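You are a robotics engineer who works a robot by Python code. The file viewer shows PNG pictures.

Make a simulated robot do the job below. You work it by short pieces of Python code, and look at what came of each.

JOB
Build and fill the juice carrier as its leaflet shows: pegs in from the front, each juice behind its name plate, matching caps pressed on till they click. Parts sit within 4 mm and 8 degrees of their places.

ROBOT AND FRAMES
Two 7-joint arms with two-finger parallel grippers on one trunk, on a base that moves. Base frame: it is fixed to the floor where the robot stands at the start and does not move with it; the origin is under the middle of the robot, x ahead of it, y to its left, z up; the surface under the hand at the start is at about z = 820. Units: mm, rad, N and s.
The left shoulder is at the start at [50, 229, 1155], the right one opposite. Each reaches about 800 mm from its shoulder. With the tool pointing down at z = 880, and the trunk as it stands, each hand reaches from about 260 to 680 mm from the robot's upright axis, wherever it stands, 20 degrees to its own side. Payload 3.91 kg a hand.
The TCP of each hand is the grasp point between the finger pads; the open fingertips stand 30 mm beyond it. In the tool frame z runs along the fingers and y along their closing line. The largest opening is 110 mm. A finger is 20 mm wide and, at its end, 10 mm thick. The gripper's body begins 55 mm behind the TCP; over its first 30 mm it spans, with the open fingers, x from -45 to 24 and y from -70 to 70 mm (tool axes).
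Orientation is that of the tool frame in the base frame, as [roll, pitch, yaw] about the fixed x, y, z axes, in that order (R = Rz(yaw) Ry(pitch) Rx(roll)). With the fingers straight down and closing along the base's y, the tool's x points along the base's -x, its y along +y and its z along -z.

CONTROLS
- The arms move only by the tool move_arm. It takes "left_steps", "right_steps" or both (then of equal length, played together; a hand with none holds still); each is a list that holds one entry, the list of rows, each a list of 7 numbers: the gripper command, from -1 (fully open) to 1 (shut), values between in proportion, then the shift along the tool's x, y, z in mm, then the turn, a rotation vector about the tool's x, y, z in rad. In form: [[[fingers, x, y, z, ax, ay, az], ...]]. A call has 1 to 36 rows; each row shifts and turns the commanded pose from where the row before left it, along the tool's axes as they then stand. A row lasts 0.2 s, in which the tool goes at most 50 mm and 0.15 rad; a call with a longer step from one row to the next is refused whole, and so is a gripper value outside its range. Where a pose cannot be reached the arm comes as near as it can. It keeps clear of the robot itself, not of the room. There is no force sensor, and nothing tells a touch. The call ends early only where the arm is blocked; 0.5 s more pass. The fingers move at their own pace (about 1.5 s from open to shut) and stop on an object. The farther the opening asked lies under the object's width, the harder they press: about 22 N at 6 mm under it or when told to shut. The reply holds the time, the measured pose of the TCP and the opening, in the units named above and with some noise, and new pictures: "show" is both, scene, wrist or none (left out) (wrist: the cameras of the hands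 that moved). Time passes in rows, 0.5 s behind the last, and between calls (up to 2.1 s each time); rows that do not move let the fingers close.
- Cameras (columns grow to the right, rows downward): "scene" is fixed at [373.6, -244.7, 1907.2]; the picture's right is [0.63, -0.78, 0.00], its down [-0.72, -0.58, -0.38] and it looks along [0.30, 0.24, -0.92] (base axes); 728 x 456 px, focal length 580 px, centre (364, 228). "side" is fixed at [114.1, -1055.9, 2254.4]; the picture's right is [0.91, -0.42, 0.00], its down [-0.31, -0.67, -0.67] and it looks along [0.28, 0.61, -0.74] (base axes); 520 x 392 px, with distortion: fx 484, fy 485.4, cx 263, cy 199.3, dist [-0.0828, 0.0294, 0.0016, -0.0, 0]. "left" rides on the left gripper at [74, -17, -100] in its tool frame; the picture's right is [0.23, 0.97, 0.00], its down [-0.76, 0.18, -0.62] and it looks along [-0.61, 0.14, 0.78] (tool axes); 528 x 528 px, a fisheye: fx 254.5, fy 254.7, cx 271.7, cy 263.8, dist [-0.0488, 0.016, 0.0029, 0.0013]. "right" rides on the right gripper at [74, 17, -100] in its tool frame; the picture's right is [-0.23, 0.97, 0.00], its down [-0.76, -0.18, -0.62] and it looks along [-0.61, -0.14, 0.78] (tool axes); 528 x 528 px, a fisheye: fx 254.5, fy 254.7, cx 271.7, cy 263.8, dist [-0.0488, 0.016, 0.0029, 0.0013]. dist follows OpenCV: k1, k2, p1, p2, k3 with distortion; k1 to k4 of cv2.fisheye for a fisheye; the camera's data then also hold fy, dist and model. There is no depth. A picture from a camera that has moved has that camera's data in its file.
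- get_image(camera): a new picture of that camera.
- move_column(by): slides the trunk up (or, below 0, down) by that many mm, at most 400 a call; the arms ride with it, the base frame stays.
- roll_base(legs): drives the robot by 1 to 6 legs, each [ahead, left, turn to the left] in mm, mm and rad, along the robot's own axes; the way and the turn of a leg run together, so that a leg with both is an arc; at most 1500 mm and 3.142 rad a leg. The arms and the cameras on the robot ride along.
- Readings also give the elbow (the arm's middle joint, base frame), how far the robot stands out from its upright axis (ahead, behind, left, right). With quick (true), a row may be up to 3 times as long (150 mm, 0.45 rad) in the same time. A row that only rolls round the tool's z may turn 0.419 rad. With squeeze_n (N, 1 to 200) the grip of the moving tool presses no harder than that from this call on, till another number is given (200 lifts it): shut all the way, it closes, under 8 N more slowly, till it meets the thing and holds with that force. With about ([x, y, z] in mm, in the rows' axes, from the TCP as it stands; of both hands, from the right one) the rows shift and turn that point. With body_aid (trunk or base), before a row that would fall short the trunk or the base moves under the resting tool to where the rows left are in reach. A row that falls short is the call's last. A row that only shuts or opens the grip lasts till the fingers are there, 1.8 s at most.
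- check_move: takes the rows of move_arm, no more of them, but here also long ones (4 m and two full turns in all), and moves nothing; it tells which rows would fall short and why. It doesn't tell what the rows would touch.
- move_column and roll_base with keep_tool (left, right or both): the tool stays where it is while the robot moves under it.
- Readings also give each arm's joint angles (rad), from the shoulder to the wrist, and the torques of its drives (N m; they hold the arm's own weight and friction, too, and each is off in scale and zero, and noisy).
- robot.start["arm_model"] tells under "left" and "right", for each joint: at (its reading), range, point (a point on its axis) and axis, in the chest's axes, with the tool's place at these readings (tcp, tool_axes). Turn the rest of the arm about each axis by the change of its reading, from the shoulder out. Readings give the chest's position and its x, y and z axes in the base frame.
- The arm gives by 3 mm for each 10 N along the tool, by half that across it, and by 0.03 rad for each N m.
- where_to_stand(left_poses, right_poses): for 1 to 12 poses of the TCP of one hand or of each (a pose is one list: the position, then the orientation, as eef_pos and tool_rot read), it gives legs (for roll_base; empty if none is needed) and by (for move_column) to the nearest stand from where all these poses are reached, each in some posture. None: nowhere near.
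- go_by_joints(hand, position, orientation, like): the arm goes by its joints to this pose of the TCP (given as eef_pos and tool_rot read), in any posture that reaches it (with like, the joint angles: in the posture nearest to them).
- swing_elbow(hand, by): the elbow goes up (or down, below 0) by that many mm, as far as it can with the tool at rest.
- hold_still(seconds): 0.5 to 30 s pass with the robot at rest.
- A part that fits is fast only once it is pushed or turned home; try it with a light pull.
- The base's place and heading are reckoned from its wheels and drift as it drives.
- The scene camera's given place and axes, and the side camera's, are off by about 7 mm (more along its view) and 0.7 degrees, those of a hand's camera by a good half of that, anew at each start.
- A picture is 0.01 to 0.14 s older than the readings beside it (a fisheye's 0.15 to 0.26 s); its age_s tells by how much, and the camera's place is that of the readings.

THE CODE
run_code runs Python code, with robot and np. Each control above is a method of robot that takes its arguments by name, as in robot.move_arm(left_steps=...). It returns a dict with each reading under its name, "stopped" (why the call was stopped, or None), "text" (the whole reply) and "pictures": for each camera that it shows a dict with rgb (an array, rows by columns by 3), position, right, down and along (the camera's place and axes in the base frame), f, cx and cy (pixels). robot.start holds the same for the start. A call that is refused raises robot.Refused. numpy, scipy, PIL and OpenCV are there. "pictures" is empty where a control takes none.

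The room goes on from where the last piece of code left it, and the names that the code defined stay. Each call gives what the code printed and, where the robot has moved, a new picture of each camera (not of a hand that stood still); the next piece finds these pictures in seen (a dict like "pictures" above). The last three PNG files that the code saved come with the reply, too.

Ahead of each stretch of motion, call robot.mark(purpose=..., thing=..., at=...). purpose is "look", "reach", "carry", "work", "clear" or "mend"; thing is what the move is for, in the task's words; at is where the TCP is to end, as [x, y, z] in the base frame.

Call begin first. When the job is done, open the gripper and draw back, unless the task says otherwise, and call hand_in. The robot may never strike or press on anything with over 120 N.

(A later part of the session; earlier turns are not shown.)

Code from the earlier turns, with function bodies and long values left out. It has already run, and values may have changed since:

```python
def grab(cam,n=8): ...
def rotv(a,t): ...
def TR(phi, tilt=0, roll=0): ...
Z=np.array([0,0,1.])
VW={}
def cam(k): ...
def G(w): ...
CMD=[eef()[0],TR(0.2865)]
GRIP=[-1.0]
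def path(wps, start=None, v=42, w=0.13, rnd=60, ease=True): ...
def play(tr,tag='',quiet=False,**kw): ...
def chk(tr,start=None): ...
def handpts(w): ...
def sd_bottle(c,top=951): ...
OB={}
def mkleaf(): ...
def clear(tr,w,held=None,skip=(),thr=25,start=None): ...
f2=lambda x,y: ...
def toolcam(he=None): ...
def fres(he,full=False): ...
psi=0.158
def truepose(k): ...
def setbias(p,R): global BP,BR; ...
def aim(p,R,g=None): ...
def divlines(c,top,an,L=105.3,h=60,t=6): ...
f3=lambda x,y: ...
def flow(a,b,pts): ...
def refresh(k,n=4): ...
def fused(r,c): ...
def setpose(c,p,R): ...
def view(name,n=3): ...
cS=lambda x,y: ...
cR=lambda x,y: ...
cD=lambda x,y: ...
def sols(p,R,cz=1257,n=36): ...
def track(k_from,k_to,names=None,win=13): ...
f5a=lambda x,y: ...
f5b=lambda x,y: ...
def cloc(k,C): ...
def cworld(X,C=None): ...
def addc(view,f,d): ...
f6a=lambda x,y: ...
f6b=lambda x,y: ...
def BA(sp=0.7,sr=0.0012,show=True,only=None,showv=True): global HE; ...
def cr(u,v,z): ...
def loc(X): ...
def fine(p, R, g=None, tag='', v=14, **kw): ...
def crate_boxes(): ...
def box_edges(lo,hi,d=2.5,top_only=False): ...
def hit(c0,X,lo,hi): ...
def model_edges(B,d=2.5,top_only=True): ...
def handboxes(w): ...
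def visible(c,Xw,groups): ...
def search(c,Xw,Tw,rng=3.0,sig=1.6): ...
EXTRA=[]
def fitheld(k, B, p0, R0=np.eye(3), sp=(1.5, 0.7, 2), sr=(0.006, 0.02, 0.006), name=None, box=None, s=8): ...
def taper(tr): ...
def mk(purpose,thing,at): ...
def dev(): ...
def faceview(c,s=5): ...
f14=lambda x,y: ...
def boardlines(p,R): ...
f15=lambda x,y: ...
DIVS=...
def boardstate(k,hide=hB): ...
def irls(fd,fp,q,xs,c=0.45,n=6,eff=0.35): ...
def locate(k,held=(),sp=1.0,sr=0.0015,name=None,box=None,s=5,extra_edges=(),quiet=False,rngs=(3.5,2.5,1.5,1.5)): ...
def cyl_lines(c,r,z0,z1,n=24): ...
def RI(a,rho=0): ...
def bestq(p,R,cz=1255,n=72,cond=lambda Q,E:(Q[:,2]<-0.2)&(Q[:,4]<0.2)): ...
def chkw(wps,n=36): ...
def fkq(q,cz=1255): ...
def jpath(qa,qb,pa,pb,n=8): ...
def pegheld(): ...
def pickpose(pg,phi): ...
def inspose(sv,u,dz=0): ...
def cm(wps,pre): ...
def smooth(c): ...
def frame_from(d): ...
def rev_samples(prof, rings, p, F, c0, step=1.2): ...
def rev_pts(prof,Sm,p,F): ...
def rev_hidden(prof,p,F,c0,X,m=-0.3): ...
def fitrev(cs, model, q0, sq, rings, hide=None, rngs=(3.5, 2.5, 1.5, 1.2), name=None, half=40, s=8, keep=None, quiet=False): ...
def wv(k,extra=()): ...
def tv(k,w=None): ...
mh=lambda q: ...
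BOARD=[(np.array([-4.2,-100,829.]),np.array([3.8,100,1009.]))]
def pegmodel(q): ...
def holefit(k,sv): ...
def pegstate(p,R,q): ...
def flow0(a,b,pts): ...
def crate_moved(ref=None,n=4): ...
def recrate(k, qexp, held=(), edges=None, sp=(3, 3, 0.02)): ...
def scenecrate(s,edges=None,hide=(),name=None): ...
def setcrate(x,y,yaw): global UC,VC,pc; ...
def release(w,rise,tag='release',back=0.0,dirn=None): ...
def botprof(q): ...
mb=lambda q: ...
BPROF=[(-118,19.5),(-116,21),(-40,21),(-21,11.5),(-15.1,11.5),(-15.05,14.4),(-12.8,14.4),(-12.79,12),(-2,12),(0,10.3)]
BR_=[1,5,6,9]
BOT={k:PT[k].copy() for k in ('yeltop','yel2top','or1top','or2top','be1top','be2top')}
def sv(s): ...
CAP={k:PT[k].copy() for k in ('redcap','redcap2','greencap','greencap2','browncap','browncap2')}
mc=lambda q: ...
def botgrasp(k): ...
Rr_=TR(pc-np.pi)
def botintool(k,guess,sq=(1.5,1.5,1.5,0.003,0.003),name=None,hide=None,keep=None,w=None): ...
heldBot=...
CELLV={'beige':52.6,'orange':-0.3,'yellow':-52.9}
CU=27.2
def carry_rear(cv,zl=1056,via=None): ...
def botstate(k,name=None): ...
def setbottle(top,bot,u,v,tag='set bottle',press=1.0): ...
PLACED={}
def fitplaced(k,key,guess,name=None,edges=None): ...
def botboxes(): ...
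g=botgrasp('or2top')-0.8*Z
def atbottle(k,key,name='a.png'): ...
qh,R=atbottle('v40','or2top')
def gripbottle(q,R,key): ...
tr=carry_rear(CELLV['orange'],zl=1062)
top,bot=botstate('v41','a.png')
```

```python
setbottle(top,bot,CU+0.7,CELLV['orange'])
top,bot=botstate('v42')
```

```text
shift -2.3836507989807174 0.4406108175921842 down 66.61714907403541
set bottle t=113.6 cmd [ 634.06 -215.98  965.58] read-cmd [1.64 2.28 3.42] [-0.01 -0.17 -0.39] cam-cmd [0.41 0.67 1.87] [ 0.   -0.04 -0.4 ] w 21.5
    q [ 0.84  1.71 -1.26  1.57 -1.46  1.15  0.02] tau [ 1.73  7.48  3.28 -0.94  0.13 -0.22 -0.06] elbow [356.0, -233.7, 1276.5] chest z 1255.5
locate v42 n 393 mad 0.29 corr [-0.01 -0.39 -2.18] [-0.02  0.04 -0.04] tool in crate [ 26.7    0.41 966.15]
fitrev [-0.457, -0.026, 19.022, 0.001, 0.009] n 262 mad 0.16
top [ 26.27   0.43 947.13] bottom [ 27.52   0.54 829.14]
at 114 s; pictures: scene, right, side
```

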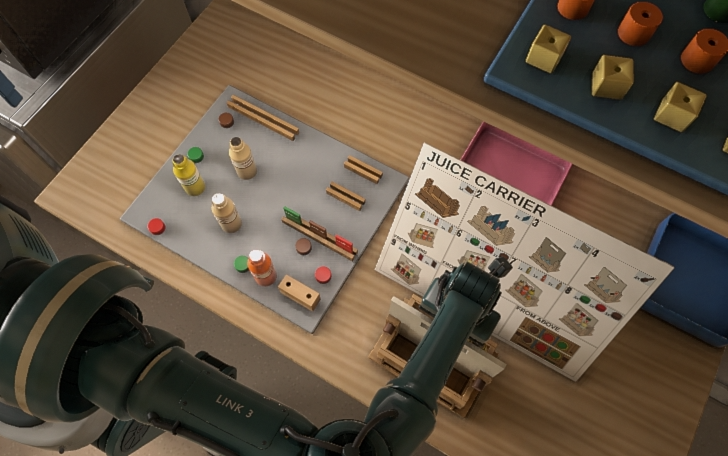

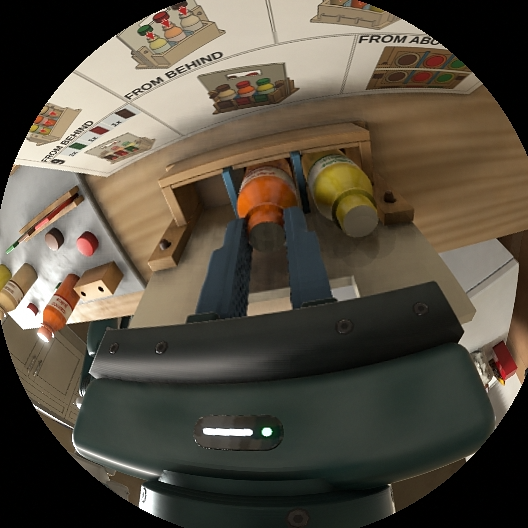

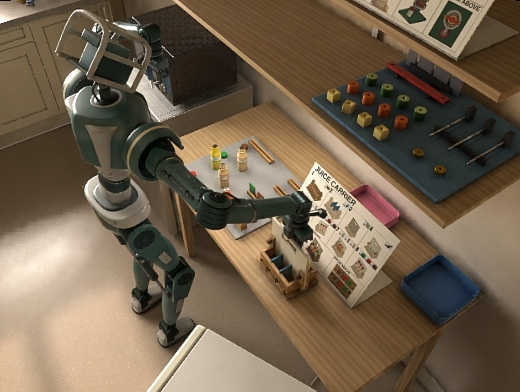

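```python
def letgo_bottle(key,k,thing,guess,back=2.0):
    mk('clear',thing,CMD[0]+35*Z); release(38,32,back=back,dirn=Z)
    PLACED[key]=np.r_[guess[:2],946.7]; EXTRA[:]=botboxes(); view(k); locate(k,extra_edges=DIVS+BOARD)
    for j in PLACED:
        if j[0]==key[0]: print(j,end=' '); fitplaced(k,j,PLACED[j]); OB[j]=sd_bottle(cworld(PLACED[j]),949)
letgo_bottle('Ro','v43','carrot juice bottle',bot)
BP=np.array([0.4,1.2,-0.3]); g=botgrasp('be2top')-0.5*Z
wps=[(cr(42,35,1012),Rr_,G(40)),(cr(55,170,1025),Rr_),aim(g+50*Z,Rr_),aim(g,Rr_)]
tr=taper(path(wps,rnd=40)); clear(tr,40,thr=25); chk(tr)
```

```text
locate v43 n 484 mad 0.27 corr [-0.2  -0.53 -3.22] [-0.05 -0.   -0.09] tool in crate [ 25.75   0.4  996.01]
Ry fitrev [25.174, -52.883, 947.106] n 256 mad 0.25
Ro fitrev [25.926, 0.217, 946.756] n 310 mad 0.22
rows 18 near: {'fing/board': (15.8, 0), 'fing/Ro': (23.8, 0), 'fing/be2top': (4.9, 17)}
check: every row is in reach
at 115 s; pictures: scene, right, side
```

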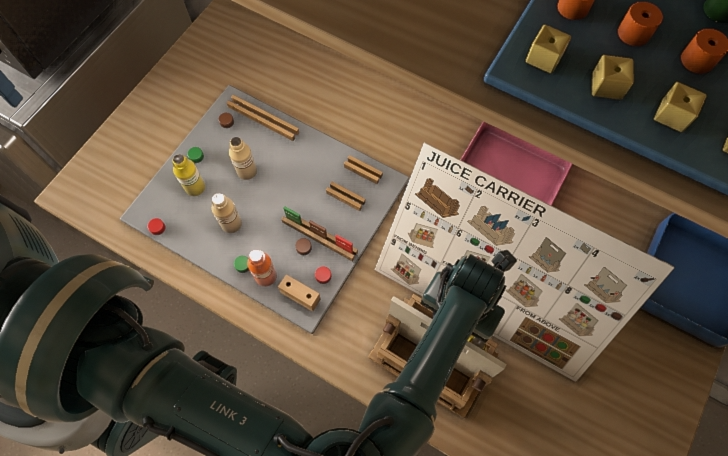

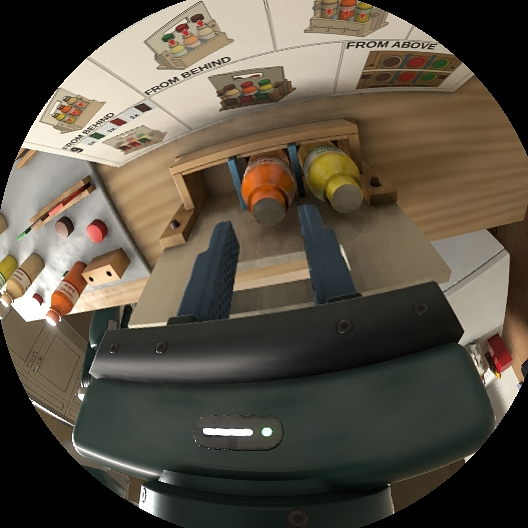

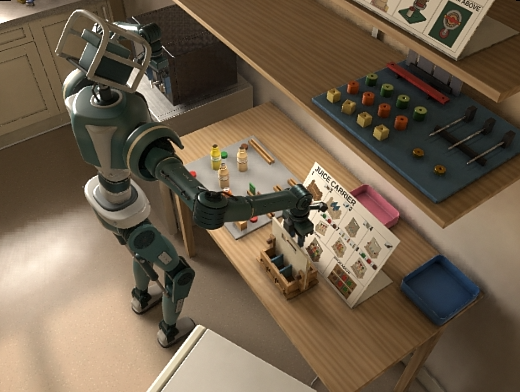

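```python
mk('reach','potato juice bottle',g); play(tr,'at be2')
qh,R=atbottle('v44','be2top')
```

```text
at be2 t=119.1 cmd [662.96 306.17 968.6 ] read-cmd [0.64 1.73 0.8 ] [-0.03 -0.06  0.01] cam-cmd [-0.57  1.19 -0.5 ] [-0.04 -0.07 -0.13] w 40.5
    q [ 1.11  0.47 -1.23  1.58 -1.98  1.68  1.19] tau [14.99 -0.53  5.29  2.09  0.15 -0.02  0.02] elbow [572.2, 24.9, 1132.0] chest z 1254.3
fitrev [-1.02, -0.427, 20.495, 0.004, 0.002] n 340 mad 0.19
expected [-0.32  0.39 18.61]
at 119 s; pictures: scene, right, side, a.png
```

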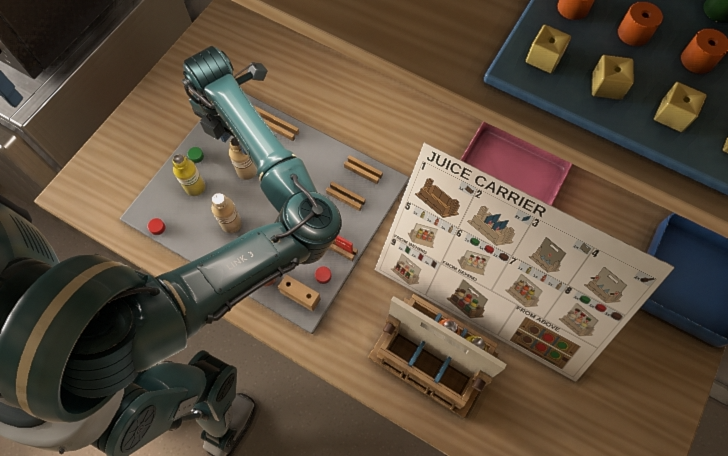

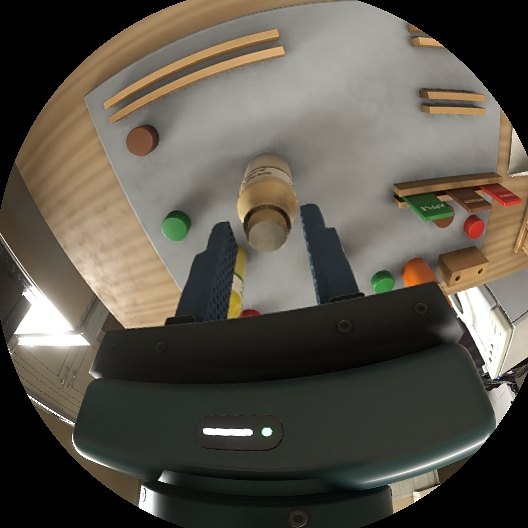

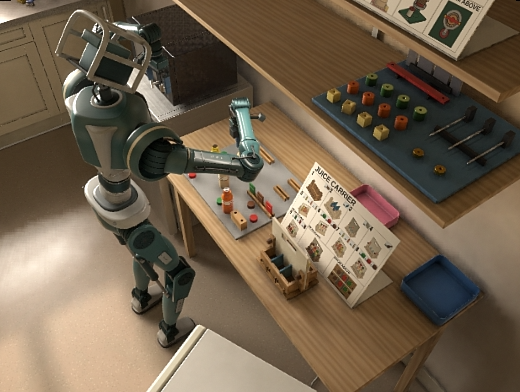

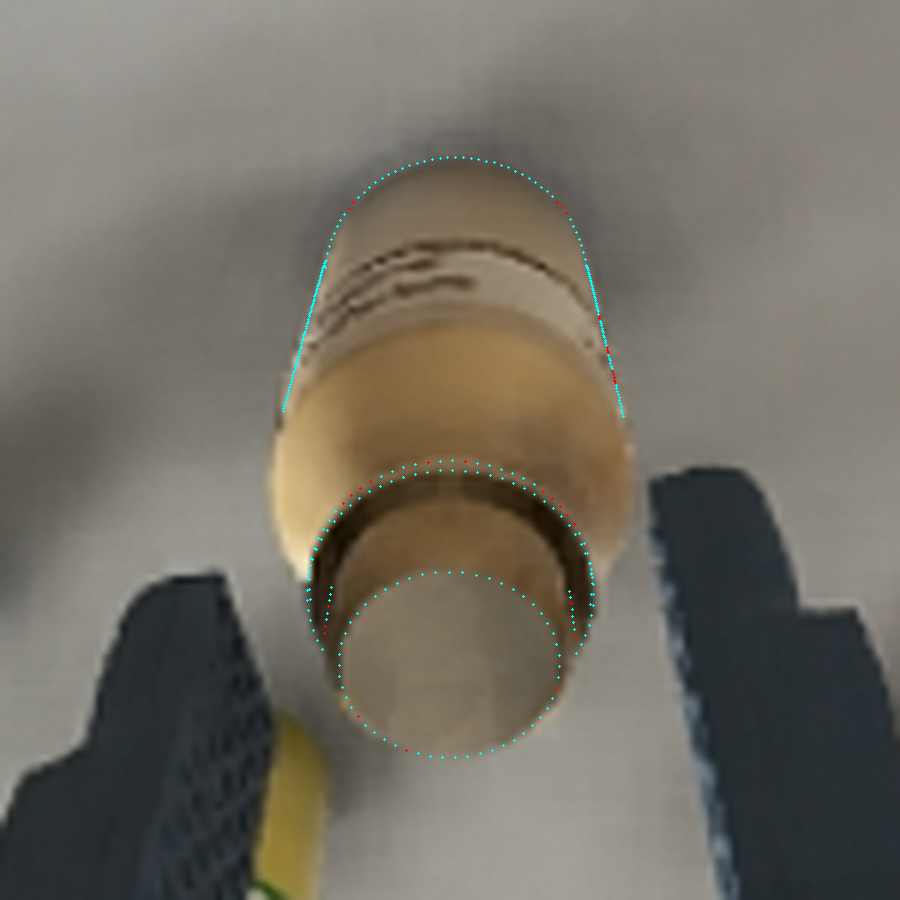

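```python
gripbottle(qh,R,'be2top')
BP=np.array([1.0,0.6,-1.6]); cv=CELLV['beige']
mk('carry','potato juice bottle',cr(CU,cv,967))
wps=[(np.r_[CMD[0][:2],1062],CMD[1]),(cr(60,170,1066),Rr_),(cr(52,cv+12,1062),Rr_),aim(cr(CU+4,cv,1048),Rr_),aim(cr(CU+1.5,cv,1030),Rr_)]
tr=taper(path(wps,rnd=40,v=38)); clear(tr,24,heldBot,thr=22); chk(tr)
```

```text
grip bottle t=120.0 cmd [662.2  306.41 967.5 ] read-cmd [2.1  1.09 0.9 ] [-0.1   0.05 -0.05] cam-cmd [1.39 1.34 0.26] [-0.15 -0.01 -0.19] w 21.7
    q [ 1.11  0.47 -1.24  1.58 -1.98  1.68  1.19] tau [15.83 -0.68  5.41  1.93  0.14 -0.07 -0.02] elbow [567.1, 25.0, 1132.4] chest z 1254.3
rows 19 near: {'held/table': (15.4, 0), 'held/postL': (4.7, 18), 'held/board': (2.6, 18), 'held/Ro': (9.0, 18), 'fing/board': (13.6, 18), 'held/divs': (5.5, 18), 'held/crate': (15.1, 18)}
check: every row is in reach
at 120 s; pictures: scene, right, side
```

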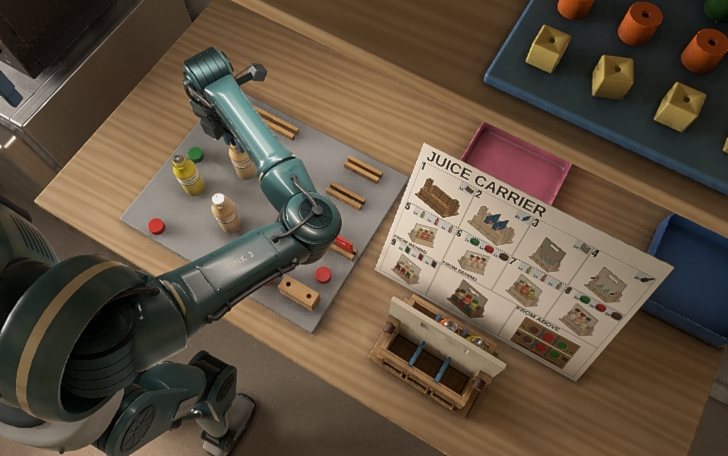

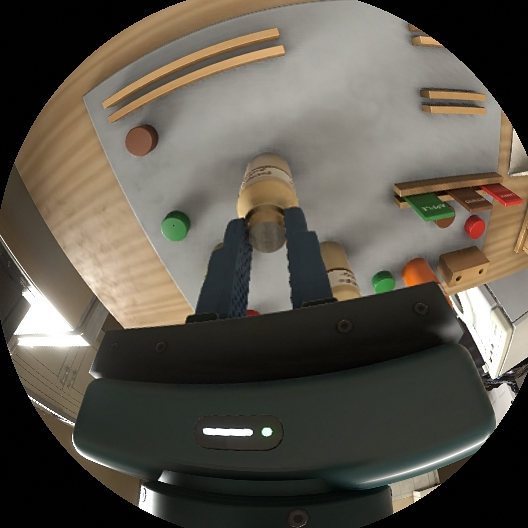

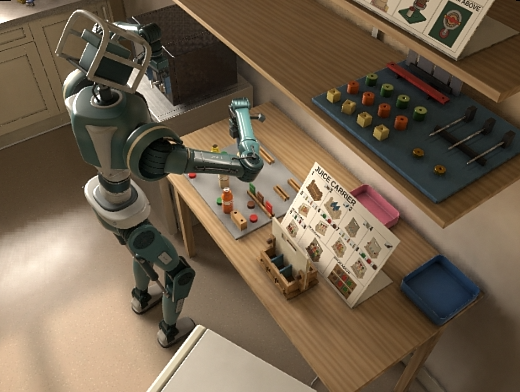

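```python
play(tr,'over cell'); top,bot=botstate('v45')
```

```text
over cell t=124.2 cmd [ 629.8  -163.42 1031.6 ] read-cmd [ 0.3   0.52 -0.8 ] [-0.03 -0.06  0.01] cam-cmd [ 0.92  1.5  -0.4 ] [-0.04 -0.15 -0.15] w 21.7
    q [ 1.03  1.76 -1.23  1.78 -1.52  1.37  0.2 ] tau [ 4.18  6.89  6.04 -0.27  0.14 -0.05  0.02] elbow [346.3, -233.6, 1280.8] chest z 1254.6
locate v45 n 355 mad 0.23 corr [ 0.6  -0.79 -2.01] [-0.02  0.02 -0.02] tool in crate [  28.95   52.23 1029.04]
fitrev [-0.091, 0.129, 18.347, 0.007, -0.0] n 262 mad 0.13
top [  28.88   52.07 1010.69] bottom [ 28.99  52.74 892.69]
at 124 s; pictures: scene, right, side
```

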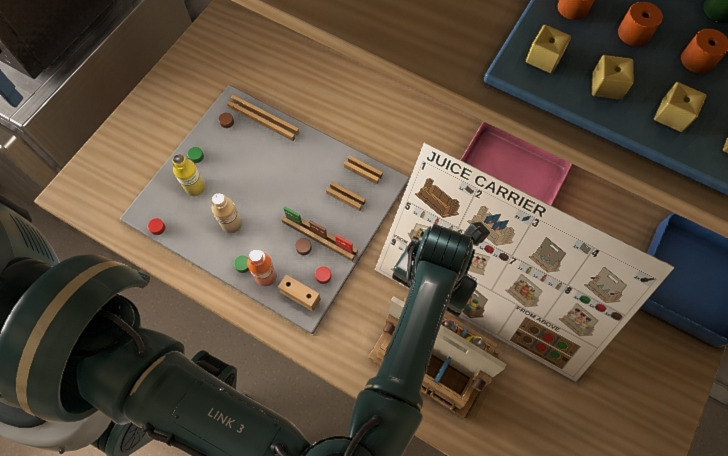

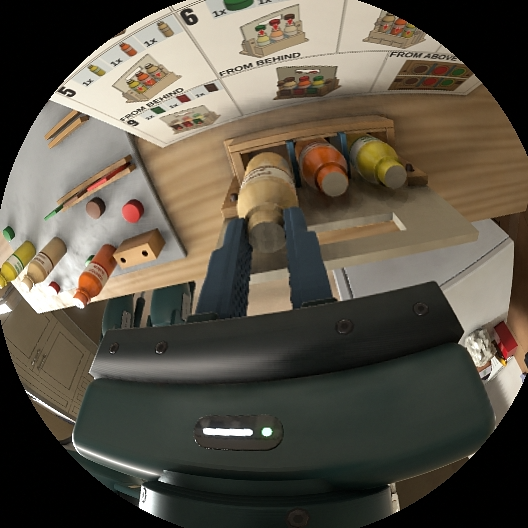

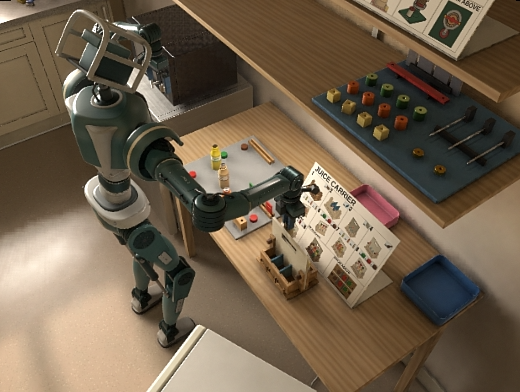

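```python
import inspect
setbottle(top,bot,CU+0.7,CELLV['beige'])
top,bot=botstate('v46',name='a.png')
```

```text
shift -1.0552334744872667 0.06240146332703489 down 65.01985242029241
set bottle t=126.0 cmd [ 628.74 -163.49  966.58] read-cmd [0.16 1.99 2.02] [-0.01 -0.17 -0.05] cam-cmd [0.03 1.97 1.51] [-0.07 -0.23 -0.18] w 21.7
    q [ 0.94  1.7  -1.33  1.74 -1.55  1.18  0.21] tau [ 2.56  7.    3.93 -0.3   0.09 -0.13 -0.06] elbow [363.9, -231.8, 1271.5] chest z 1254.7
locate v46 n 256 mad 0.22 corr [ 0.61 -0.37 -2.44] [ 0.    0.02 -0.01] tool in crate [ 27.65  53.84 965.84]
fitrev [-0.694, -0.113, 19.458, -0.001, 0.024] n 262 mad 0.18
top [ 27.    53.94 946.38] bottom [ 30.16  53.69 828.42]
at 126 s; pictures: scene, right, side, b.png, a.png
```

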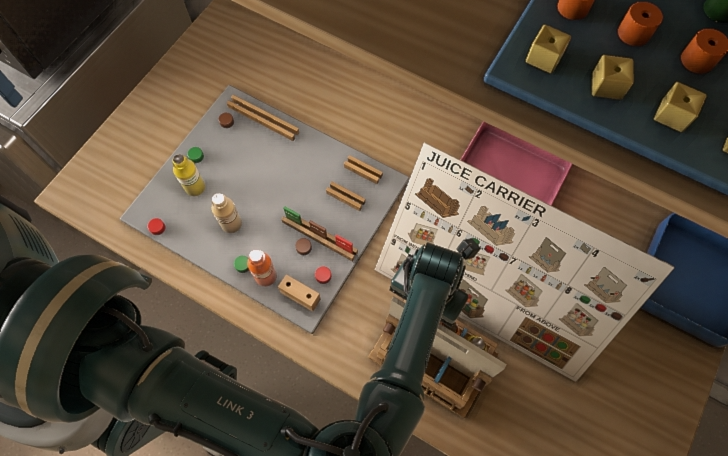

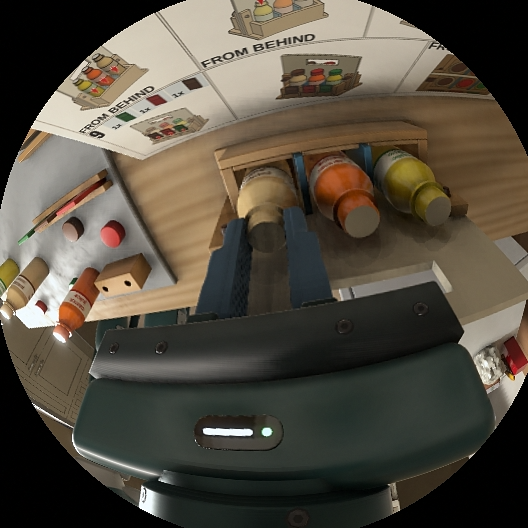

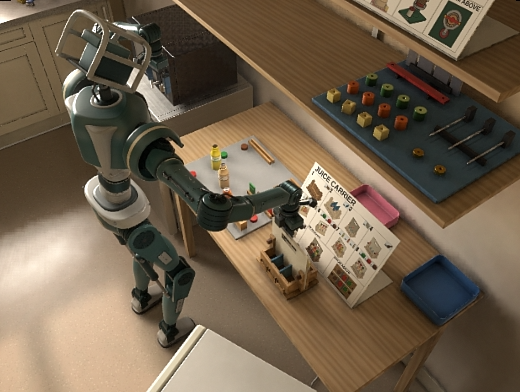

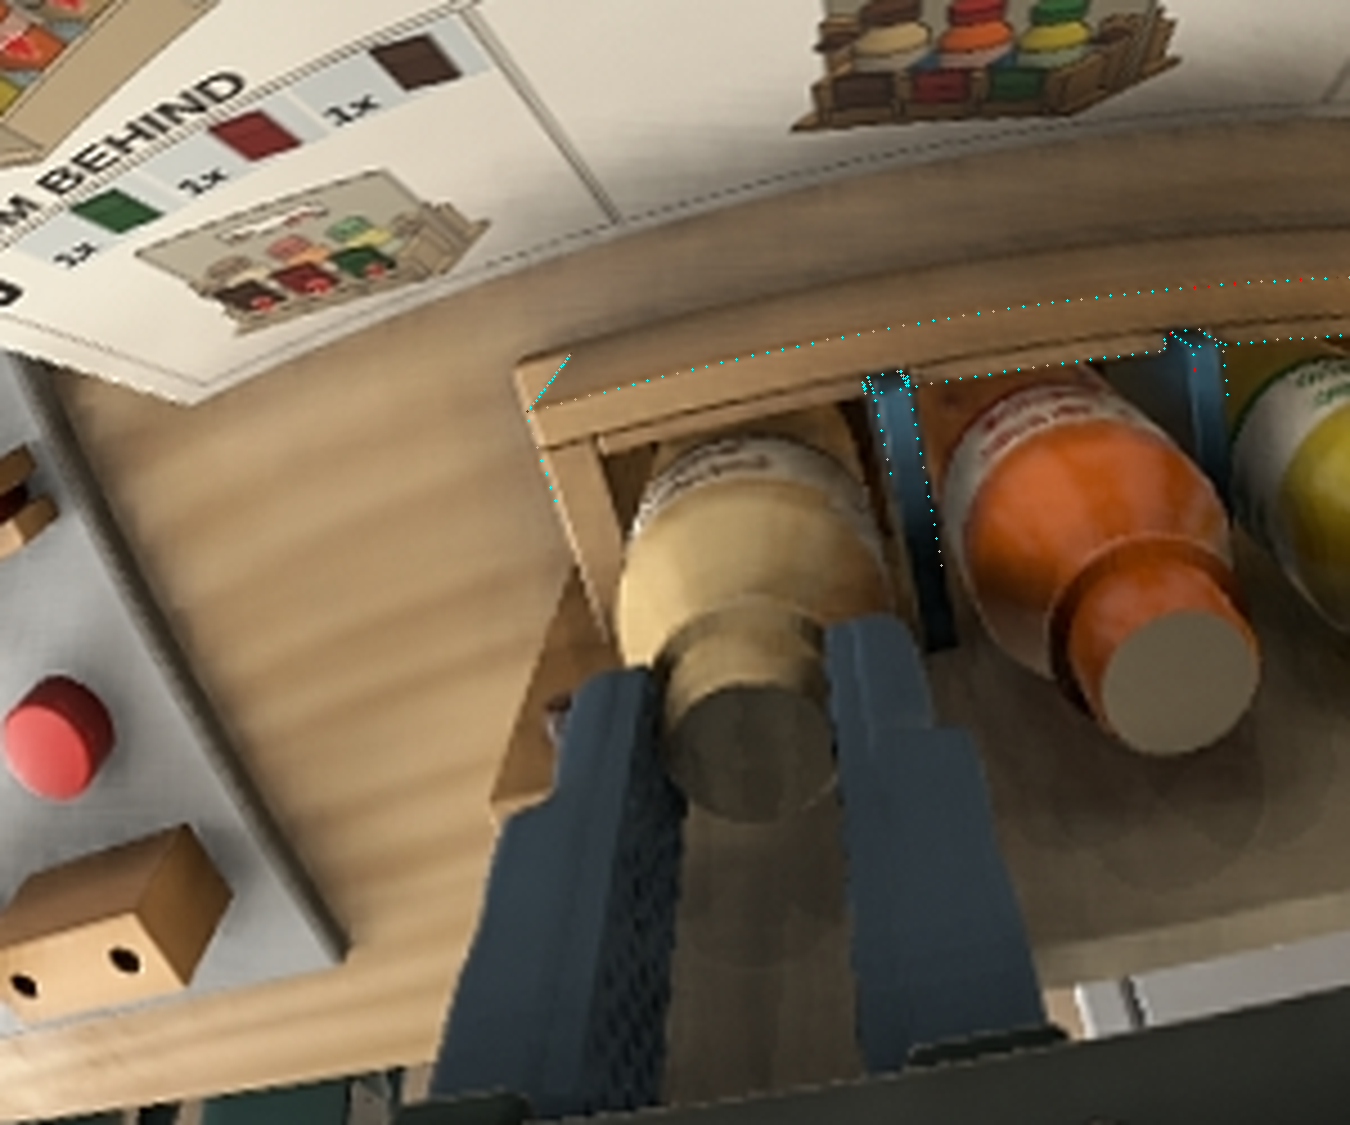

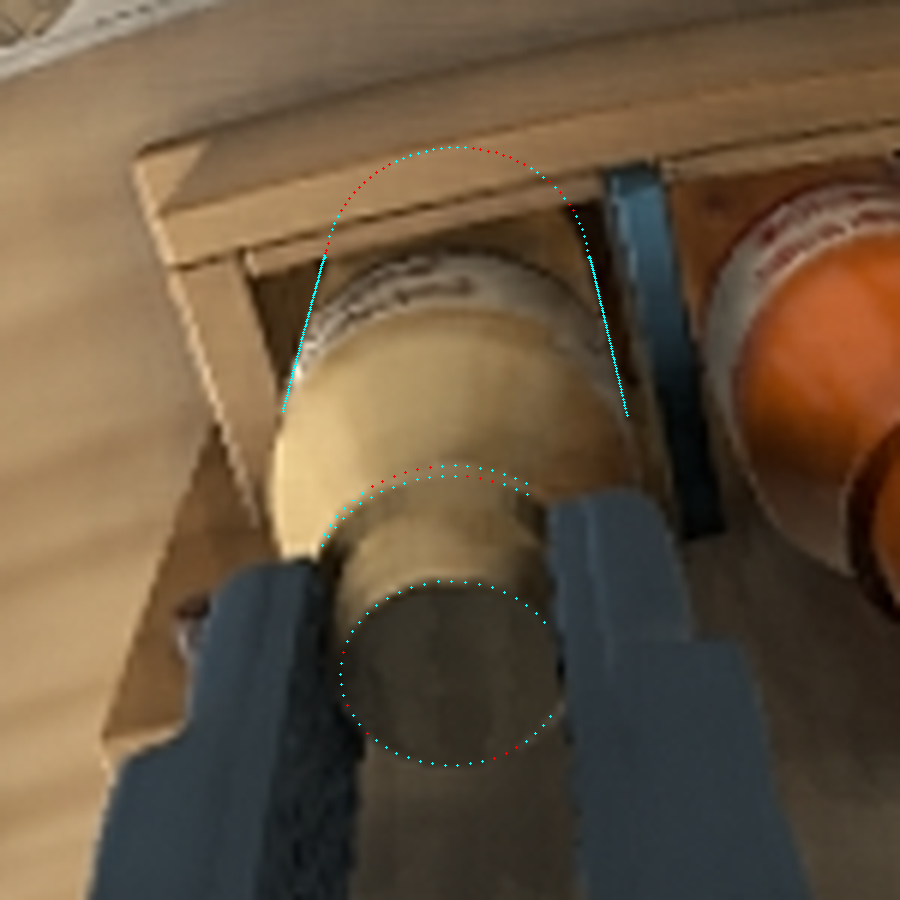

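```python
letgo_bottle('Rb','v47','potato juice bottle',0.5*(top+bot))
print(PLACED)
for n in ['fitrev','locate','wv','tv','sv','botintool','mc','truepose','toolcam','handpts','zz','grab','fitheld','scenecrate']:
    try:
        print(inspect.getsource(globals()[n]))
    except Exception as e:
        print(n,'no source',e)
print(CAP, list(OB))
```

```text
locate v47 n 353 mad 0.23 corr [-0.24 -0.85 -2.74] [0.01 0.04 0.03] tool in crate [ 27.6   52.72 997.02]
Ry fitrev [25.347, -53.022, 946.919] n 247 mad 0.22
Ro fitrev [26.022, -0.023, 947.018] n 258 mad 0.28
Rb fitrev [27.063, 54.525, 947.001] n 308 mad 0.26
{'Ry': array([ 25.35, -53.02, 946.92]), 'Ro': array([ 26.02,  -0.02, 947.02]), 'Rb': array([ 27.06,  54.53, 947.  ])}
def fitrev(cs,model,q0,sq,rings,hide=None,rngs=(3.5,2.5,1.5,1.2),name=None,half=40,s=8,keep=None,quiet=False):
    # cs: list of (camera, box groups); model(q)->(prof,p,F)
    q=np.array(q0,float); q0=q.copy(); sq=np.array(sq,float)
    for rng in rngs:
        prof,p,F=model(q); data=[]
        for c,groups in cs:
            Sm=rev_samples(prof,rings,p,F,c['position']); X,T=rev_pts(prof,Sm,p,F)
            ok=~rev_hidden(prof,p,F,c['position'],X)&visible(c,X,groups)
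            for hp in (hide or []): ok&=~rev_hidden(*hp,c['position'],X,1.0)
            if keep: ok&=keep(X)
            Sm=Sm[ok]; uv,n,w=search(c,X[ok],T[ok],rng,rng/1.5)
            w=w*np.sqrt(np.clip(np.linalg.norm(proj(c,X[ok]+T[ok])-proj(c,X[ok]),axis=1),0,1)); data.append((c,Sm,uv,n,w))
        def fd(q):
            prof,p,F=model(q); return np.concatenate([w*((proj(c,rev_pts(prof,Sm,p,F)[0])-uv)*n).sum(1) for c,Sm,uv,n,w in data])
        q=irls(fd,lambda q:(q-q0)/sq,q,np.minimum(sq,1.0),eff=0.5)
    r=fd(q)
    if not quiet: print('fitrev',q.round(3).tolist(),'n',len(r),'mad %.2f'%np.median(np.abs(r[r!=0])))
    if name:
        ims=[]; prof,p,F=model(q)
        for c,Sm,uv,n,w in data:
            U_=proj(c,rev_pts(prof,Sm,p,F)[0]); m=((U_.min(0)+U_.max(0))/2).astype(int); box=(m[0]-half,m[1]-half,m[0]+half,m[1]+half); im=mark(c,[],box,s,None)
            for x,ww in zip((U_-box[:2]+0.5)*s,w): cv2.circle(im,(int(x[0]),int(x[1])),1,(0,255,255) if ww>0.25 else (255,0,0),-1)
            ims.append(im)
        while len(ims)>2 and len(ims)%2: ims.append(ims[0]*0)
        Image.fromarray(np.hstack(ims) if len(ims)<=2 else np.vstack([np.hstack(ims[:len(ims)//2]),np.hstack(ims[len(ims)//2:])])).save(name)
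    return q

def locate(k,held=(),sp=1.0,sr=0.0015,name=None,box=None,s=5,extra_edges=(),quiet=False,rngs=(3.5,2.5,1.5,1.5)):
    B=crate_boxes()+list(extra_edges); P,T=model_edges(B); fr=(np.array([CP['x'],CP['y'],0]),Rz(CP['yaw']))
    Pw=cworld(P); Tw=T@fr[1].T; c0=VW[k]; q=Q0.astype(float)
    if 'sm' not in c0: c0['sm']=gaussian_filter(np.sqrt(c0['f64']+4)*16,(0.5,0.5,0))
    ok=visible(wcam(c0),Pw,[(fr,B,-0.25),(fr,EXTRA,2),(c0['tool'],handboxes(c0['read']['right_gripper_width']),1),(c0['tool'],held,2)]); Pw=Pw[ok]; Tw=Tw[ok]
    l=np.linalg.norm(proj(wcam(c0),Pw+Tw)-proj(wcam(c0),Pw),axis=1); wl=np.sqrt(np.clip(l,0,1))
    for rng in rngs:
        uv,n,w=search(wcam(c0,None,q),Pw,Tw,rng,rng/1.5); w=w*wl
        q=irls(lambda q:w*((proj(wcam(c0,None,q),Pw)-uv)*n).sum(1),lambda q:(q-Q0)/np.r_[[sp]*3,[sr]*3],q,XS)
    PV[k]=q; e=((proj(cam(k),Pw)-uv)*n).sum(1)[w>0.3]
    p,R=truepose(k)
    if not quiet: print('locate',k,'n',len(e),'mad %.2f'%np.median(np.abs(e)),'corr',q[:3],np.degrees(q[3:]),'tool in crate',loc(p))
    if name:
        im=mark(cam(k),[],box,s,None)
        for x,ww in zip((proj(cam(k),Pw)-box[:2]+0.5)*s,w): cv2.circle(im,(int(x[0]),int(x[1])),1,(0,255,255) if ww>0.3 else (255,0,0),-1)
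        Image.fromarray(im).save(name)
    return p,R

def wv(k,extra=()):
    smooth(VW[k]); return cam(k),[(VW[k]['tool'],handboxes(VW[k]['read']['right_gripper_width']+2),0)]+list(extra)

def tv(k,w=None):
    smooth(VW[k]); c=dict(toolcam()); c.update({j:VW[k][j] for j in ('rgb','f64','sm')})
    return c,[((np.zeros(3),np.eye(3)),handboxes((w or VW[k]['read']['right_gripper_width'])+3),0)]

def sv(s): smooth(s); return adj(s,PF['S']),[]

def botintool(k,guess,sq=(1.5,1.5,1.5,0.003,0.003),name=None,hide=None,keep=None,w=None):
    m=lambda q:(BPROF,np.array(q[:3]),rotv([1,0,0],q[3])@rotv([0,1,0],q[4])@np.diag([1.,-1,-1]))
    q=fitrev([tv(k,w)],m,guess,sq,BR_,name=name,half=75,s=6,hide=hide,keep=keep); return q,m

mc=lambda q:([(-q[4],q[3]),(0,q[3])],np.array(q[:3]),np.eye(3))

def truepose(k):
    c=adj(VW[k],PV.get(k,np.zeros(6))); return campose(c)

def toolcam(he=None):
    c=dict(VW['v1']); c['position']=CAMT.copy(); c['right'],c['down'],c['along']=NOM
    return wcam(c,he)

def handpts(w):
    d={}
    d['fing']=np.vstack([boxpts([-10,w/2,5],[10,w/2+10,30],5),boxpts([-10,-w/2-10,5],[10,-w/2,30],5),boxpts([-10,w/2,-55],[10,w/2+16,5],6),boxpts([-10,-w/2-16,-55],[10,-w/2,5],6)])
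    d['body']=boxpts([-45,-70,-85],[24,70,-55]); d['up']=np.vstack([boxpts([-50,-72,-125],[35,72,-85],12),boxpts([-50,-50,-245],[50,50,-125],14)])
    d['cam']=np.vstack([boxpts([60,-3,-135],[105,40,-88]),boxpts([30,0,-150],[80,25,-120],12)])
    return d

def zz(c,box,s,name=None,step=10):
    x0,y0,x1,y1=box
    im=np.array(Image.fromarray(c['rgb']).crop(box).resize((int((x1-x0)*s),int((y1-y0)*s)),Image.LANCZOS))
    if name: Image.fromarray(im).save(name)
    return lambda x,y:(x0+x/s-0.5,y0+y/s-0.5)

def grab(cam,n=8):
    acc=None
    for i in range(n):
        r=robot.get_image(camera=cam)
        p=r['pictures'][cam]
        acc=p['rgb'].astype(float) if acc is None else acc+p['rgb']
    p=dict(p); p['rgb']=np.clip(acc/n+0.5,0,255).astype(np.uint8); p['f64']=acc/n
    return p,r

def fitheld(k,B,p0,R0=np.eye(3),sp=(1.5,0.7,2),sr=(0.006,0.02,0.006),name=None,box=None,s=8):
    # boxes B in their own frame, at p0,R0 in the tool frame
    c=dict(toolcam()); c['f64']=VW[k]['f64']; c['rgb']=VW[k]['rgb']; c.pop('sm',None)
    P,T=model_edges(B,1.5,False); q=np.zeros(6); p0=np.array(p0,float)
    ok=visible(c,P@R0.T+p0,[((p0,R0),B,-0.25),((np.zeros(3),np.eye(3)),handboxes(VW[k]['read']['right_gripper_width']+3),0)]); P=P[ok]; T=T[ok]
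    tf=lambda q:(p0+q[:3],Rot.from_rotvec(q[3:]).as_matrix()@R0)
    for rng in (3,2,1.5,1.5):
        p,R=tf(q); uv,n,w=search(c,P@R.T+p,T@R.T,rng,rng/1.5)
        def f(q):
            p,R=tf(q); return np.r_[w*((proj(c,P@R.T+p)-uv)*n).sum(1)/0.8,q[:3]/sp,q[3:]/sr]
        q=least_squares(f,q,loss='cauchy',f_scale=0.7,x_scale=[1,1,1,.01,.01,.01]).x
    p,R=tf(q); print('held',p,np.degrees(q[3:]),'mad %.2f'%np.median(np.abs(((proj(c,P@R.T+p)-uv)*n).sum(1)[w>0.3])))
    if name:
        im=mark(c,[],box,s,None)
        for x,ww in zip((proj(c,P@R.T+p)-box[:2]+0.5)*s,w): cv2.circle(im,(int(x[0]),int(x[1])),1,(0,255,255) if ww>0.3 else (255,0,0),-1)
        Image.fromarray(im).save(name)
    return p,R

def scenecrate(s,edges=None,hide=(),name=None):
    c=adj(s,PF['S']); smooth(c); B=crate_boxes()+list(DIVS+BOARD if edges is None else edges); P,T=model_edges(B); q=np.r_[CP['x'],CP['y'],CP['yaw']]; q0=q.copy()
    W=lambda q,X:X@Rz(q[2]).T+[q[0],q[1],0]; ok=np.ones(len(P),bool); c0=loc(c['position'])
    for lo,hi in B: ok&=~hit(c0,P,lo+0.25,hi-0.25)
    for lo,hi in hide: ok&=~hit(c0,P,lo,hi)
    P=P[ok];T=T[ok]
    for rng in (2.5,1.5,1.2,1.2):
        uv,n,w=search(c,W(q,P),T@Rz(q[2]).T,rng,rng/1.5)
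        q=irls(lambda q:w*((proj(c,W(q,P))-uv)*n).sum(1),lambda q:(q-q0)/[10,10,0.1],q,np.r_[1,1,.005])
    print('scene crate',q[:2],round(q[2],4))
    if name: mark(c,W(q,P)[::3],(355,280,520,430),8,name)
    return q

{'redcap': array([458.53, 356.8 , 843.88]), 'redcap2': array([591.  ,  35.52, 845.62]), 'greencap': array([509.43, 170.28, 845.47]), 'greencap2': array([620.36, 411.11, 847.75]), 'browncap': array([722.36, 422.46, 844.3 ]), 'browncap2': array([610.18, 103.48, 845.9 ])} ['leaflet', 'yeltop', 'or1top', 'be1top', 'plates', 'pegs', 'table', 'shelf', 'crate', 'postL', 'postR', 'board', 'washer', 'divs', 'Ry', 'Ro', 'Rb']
at 128 s; pictures: scene, right, side
```

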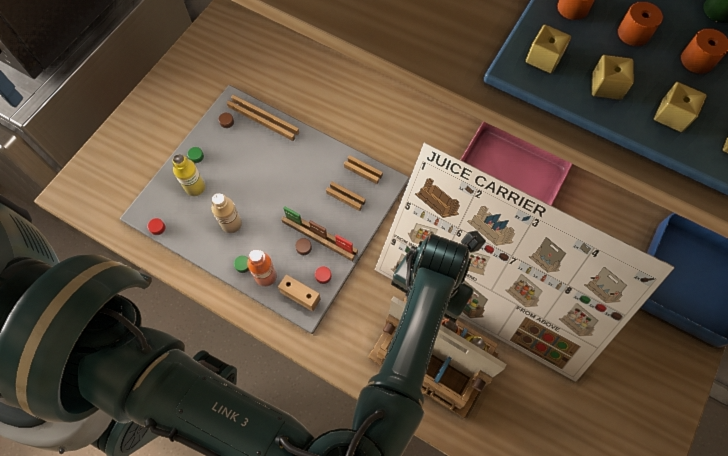

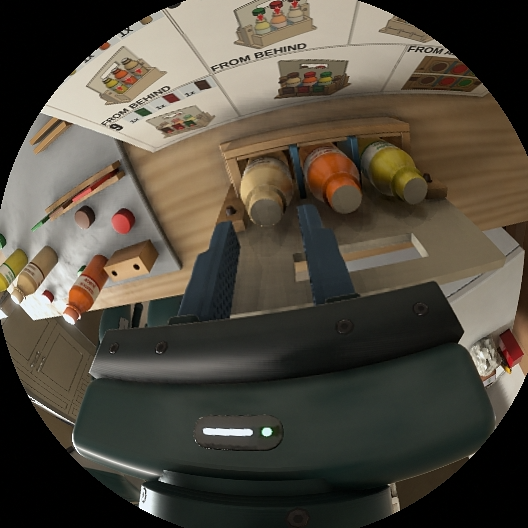

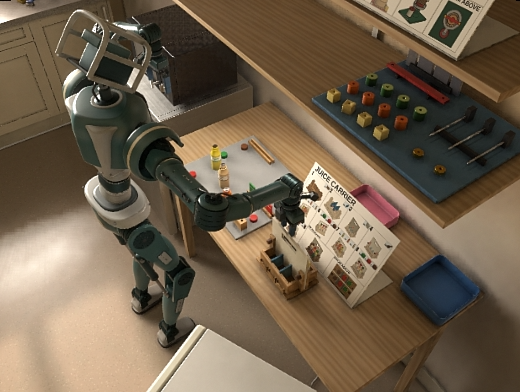

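```python
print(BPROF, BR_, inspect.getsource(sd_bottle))
print([k for k in VW])
S=grab('scene',6)[0]
def capfit(key,views,name=None):
    hide=[(BPROF,BOT[j],np.eye(3)) for j in BOT if j in OB]
    return fitrev([wv(k) for k in views]+[sv(S)],mc,np.r_[CAP[key][:2],845.7,15.1,14.5],[3,3,0.5,0.1,0.2],[0,1],hide=hide,name=name,half=22,s=10)
for k in VW:
    p=VW[k]['tool'][0] if 'tool' in VW[k] else None
    if p is not None and int(''.join(ch for ch in k if ch.isdigit()) or 0)>=30: print(k,p.round(0))
def best_phi(key,phis,tilt=0,w=46):
    hp=handpts(w); out=[]
    for ph in phis:
        R=TR(psi-np.pi+ph,tilt); p=np.r_[CAP[key][:2],833.5]-30*R[:,2]
        d={}
        for n,f in OB.items():
            if n=='table': continue
            for k,X in hp.items(): d[k+'/'+n]=f(X@R.T+p).min()
        m=min(d,key=d.get); out.append('%.2f:%s %.0f'%(ph,m,d[m]))
    print(key,tilt,out)
for key in ['redcap2','browncap2','greencap','greencap2','redcap','browncap']:
    best_phi(key,np.arange(-1.2,1.7,0.2))
```

```text
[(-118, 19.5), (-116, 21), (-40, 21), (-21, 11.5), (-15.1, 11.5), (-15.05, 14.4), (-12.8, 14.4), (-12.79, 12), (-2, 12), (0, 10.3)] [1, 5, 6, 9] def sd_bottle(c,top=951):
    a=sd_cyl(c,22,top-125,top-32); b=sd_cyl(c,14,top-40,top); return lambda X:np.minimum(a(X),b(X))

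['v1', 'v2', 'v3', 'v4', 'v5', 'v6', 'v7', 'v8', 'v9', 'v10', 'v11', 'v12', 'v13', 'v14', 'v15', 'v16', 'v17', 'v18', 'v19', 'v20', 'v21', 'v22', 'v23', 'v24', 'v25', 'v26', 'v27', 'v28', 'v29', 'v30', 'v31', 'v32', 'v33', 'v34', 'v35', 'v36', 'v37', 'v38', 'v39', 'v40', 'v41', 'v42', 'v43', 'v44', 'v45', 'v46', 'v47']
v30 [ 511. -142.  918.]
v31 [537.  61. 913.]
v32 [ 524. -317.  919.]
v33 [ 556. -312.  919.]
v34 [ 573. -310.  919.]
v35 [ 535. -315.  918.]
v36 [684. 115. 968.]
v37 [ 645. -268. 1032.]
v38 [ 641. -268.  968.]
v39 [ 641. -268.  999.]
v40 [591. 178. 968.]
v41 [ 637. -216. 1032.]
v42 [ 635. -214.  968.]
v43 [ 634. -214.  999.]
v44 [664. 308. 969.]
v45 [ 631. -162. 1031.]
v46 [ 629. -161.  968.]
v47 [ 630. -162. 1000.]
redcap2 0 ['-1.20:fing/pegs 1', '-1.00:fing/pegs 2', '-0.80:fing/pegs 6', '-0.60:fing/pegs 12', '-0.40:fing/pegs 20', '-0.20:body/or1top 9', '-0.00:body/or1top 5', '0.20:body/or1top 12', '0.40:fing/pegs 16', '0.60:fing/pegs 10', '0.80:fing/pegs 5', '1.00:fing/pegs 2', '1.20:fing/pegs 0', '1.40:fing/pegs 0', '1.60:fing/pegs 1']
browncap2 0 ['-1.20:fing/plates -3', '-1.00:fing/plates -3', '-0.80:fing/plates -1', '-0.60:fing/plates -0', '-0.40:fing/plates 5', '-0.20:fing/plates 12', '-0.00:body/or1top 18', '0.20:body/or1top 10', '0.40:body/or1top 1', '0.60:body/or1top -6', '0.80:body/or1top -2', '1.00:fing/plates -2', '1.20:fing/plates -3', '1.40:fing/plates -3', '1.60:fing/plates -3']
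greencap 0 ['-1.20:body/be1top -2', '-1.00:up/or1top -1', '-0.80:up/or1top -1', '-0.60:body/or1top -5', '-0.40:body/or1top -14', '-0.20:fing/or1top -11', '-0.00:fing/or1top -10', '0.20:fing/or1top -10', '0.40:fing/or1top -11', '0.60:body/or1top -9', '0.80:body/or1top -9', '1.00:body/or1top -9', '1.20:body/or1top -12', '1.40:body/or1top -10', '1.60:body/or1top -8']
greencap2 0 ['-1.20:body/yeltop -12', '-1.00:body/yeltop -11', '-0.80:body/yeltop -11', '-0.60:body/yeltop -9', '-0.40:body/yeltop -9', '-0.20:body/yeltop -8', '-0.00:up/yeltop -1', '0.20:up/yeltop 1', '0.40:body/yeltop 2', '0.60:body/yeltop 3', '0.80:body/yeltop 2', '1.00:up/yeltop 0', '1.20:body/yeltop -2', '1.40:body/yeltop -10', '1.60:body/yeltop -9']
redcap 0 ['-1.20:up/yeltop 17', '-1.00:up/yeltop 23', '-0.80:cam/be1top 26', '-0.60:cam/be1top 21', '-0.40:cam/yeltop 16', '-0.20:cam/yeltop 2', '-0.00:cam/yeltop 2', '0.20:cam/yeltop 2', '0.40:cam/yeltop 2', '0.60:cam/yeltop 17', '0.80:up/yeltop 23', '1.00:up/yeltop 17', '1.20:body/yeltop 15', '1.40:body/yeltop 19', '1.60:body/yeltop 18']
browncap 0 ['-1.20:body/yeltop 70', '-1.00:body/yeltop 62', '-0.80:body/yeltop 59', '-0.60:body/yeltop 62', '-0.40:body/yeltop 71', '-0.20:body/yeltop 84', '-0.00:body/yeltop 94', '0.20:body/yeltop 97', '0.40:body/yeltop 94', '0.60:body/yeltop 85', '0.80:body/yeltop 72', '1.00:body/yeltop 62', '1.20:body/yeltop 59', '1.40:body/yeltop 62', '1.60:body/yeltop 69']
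at 128 s; pictures: none, as the robot has not moved
```

```python
BPM=np.array([0.3,1.2,-0.3]); BPC=np.array([1.0,0.6,-1.6]); ZTIP=833.4
def cappose(key,ph,tilt=0):
    R=TR(psi-np.pi+ph,tilt); return np.r_[CAP[key][:2],ZTIP+10*abs(np.sin(tilt))*0.6]-30*R[:,2]+ (R[:,2]-[0,0,-1])*6*np.array([1,1,0]),R
BP=BPM.copy()
pg,Rg=cappose('redcap2',-0.4)
wps=[(cr(32,150,1005),Rr_,G(38)),aim(pg+[8,-10,105],Rg,G(46)),aim(pg+35*Z,Rg),aim(pg,Rg)]
tr=taper(path(wps,rnd=40,v=40)); clear(tr,46,thr=22); chk(tr)
print(pg,[ (t[0].round(0).tolist()) for t in tr])
```

```text
rows 12 near: {'fing/board': (13.1, 0), 'fing/pegs': (19.7, 8), 'fing/table': (8.7, 11), 'body/or1top': (20.9, 11)}
check: every row is in reach
[591.    35.52 863.4 ] [[627.0, -144.0, 1001.0], [625.0, -108.0, 1003.0], [621.0, -72.0, 1002.0], [616.0, -42.0, 995.0], [608.0, -12.0, 983.0], [602.0, 12.0, 969.0], [596.0, 28.0, 942.0], [592.0, 32.0, 910.0], [591.0, 34.0, 878.0], [591.0, 34.0, 867.0], [591.0, 34.0, 864.0], [591.0, 34.0, 864.0]]
at 128 s; pictures: scene, side
```

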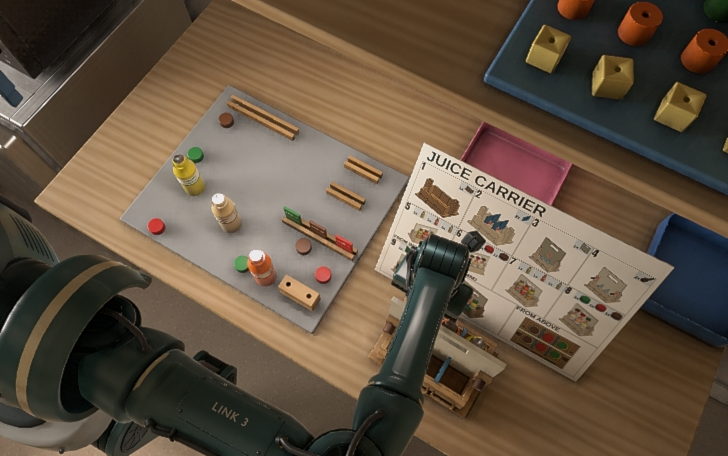

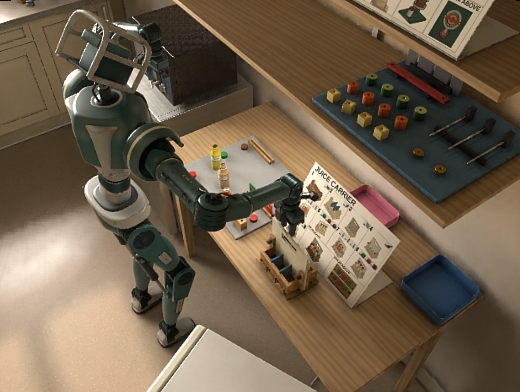

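```python
def endsoft(tr,n=1):
    # slow the last approach a little more
    return taper(tr)
pg=pg+[0,0,0.6]
wps=[(cr(32,150,1005),Rr_,G(38)),aim(pg+[8,-10,105],Rg,G(46)),aim(pg+35*Z,Rg),aim(pg,Rg)]
mk('reach','red cap',pg)
play(taper(path(wps,rnd=40,v=38)),'to red cap')
def capintool(k,guess,sq,R,name=None,w=None,hide=None,keep=None):
    # R: tool orientation in which the cap is level
    m=lambda q:([(-q[4],q[3]),(0,q[3])],np.array(q[:3]),rotv([1,0,0],q[5])@rotv([0,1,0],q[6])@R.T)
    q=fitrev([tv(k,w)],m,guess,sq,[0,1],name=name,half=50,s=9,hide=hide,keep=keep); return q,m
def atcap(k,key,name='a.png'):
    view(k); p,R=truepose(k); e=R.T@(np.r_[CAP[key][:2],845.7]-p); print('expected',e)
    q,m=capintool(k,np.r_[e,15.1,14.5,0,0],[2,2,1,0.1,0.3,0.002,0.002],R,name); print('cap world',p+R@q[:3]); return q,R
q,R=atcap('v48','redcap2')
```

```text
to red cap t=130.2 cmd [590.7   34.32 864.3 ] read-cmd [ 1.6   1.78 -1.3 ] [ 0.05  0.05 -0.  ] cam-cmd [ 1.35  2.63 -1.01] [ 0.01  0.07 -0.08] w 45.3
    q [ 0.86  1.3  -1.46  1.99 -2.    1.13  1.31] tau [ 7.24  5.42  4.65  2.1   0.15 -0.04 -0.04] elbow [444.9, -189.3, 1185.8] chest z 1253.9
expected [-0.92  1.18 17.69]
fitrev [0.723, 2.212, 18.271, 15.12, 14.082, -0.0, -0.0] n 140 mad 0.30
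cap world [592.35  34.12 845.11]
at 130 s; pictures: scene, right, side, a.png
```

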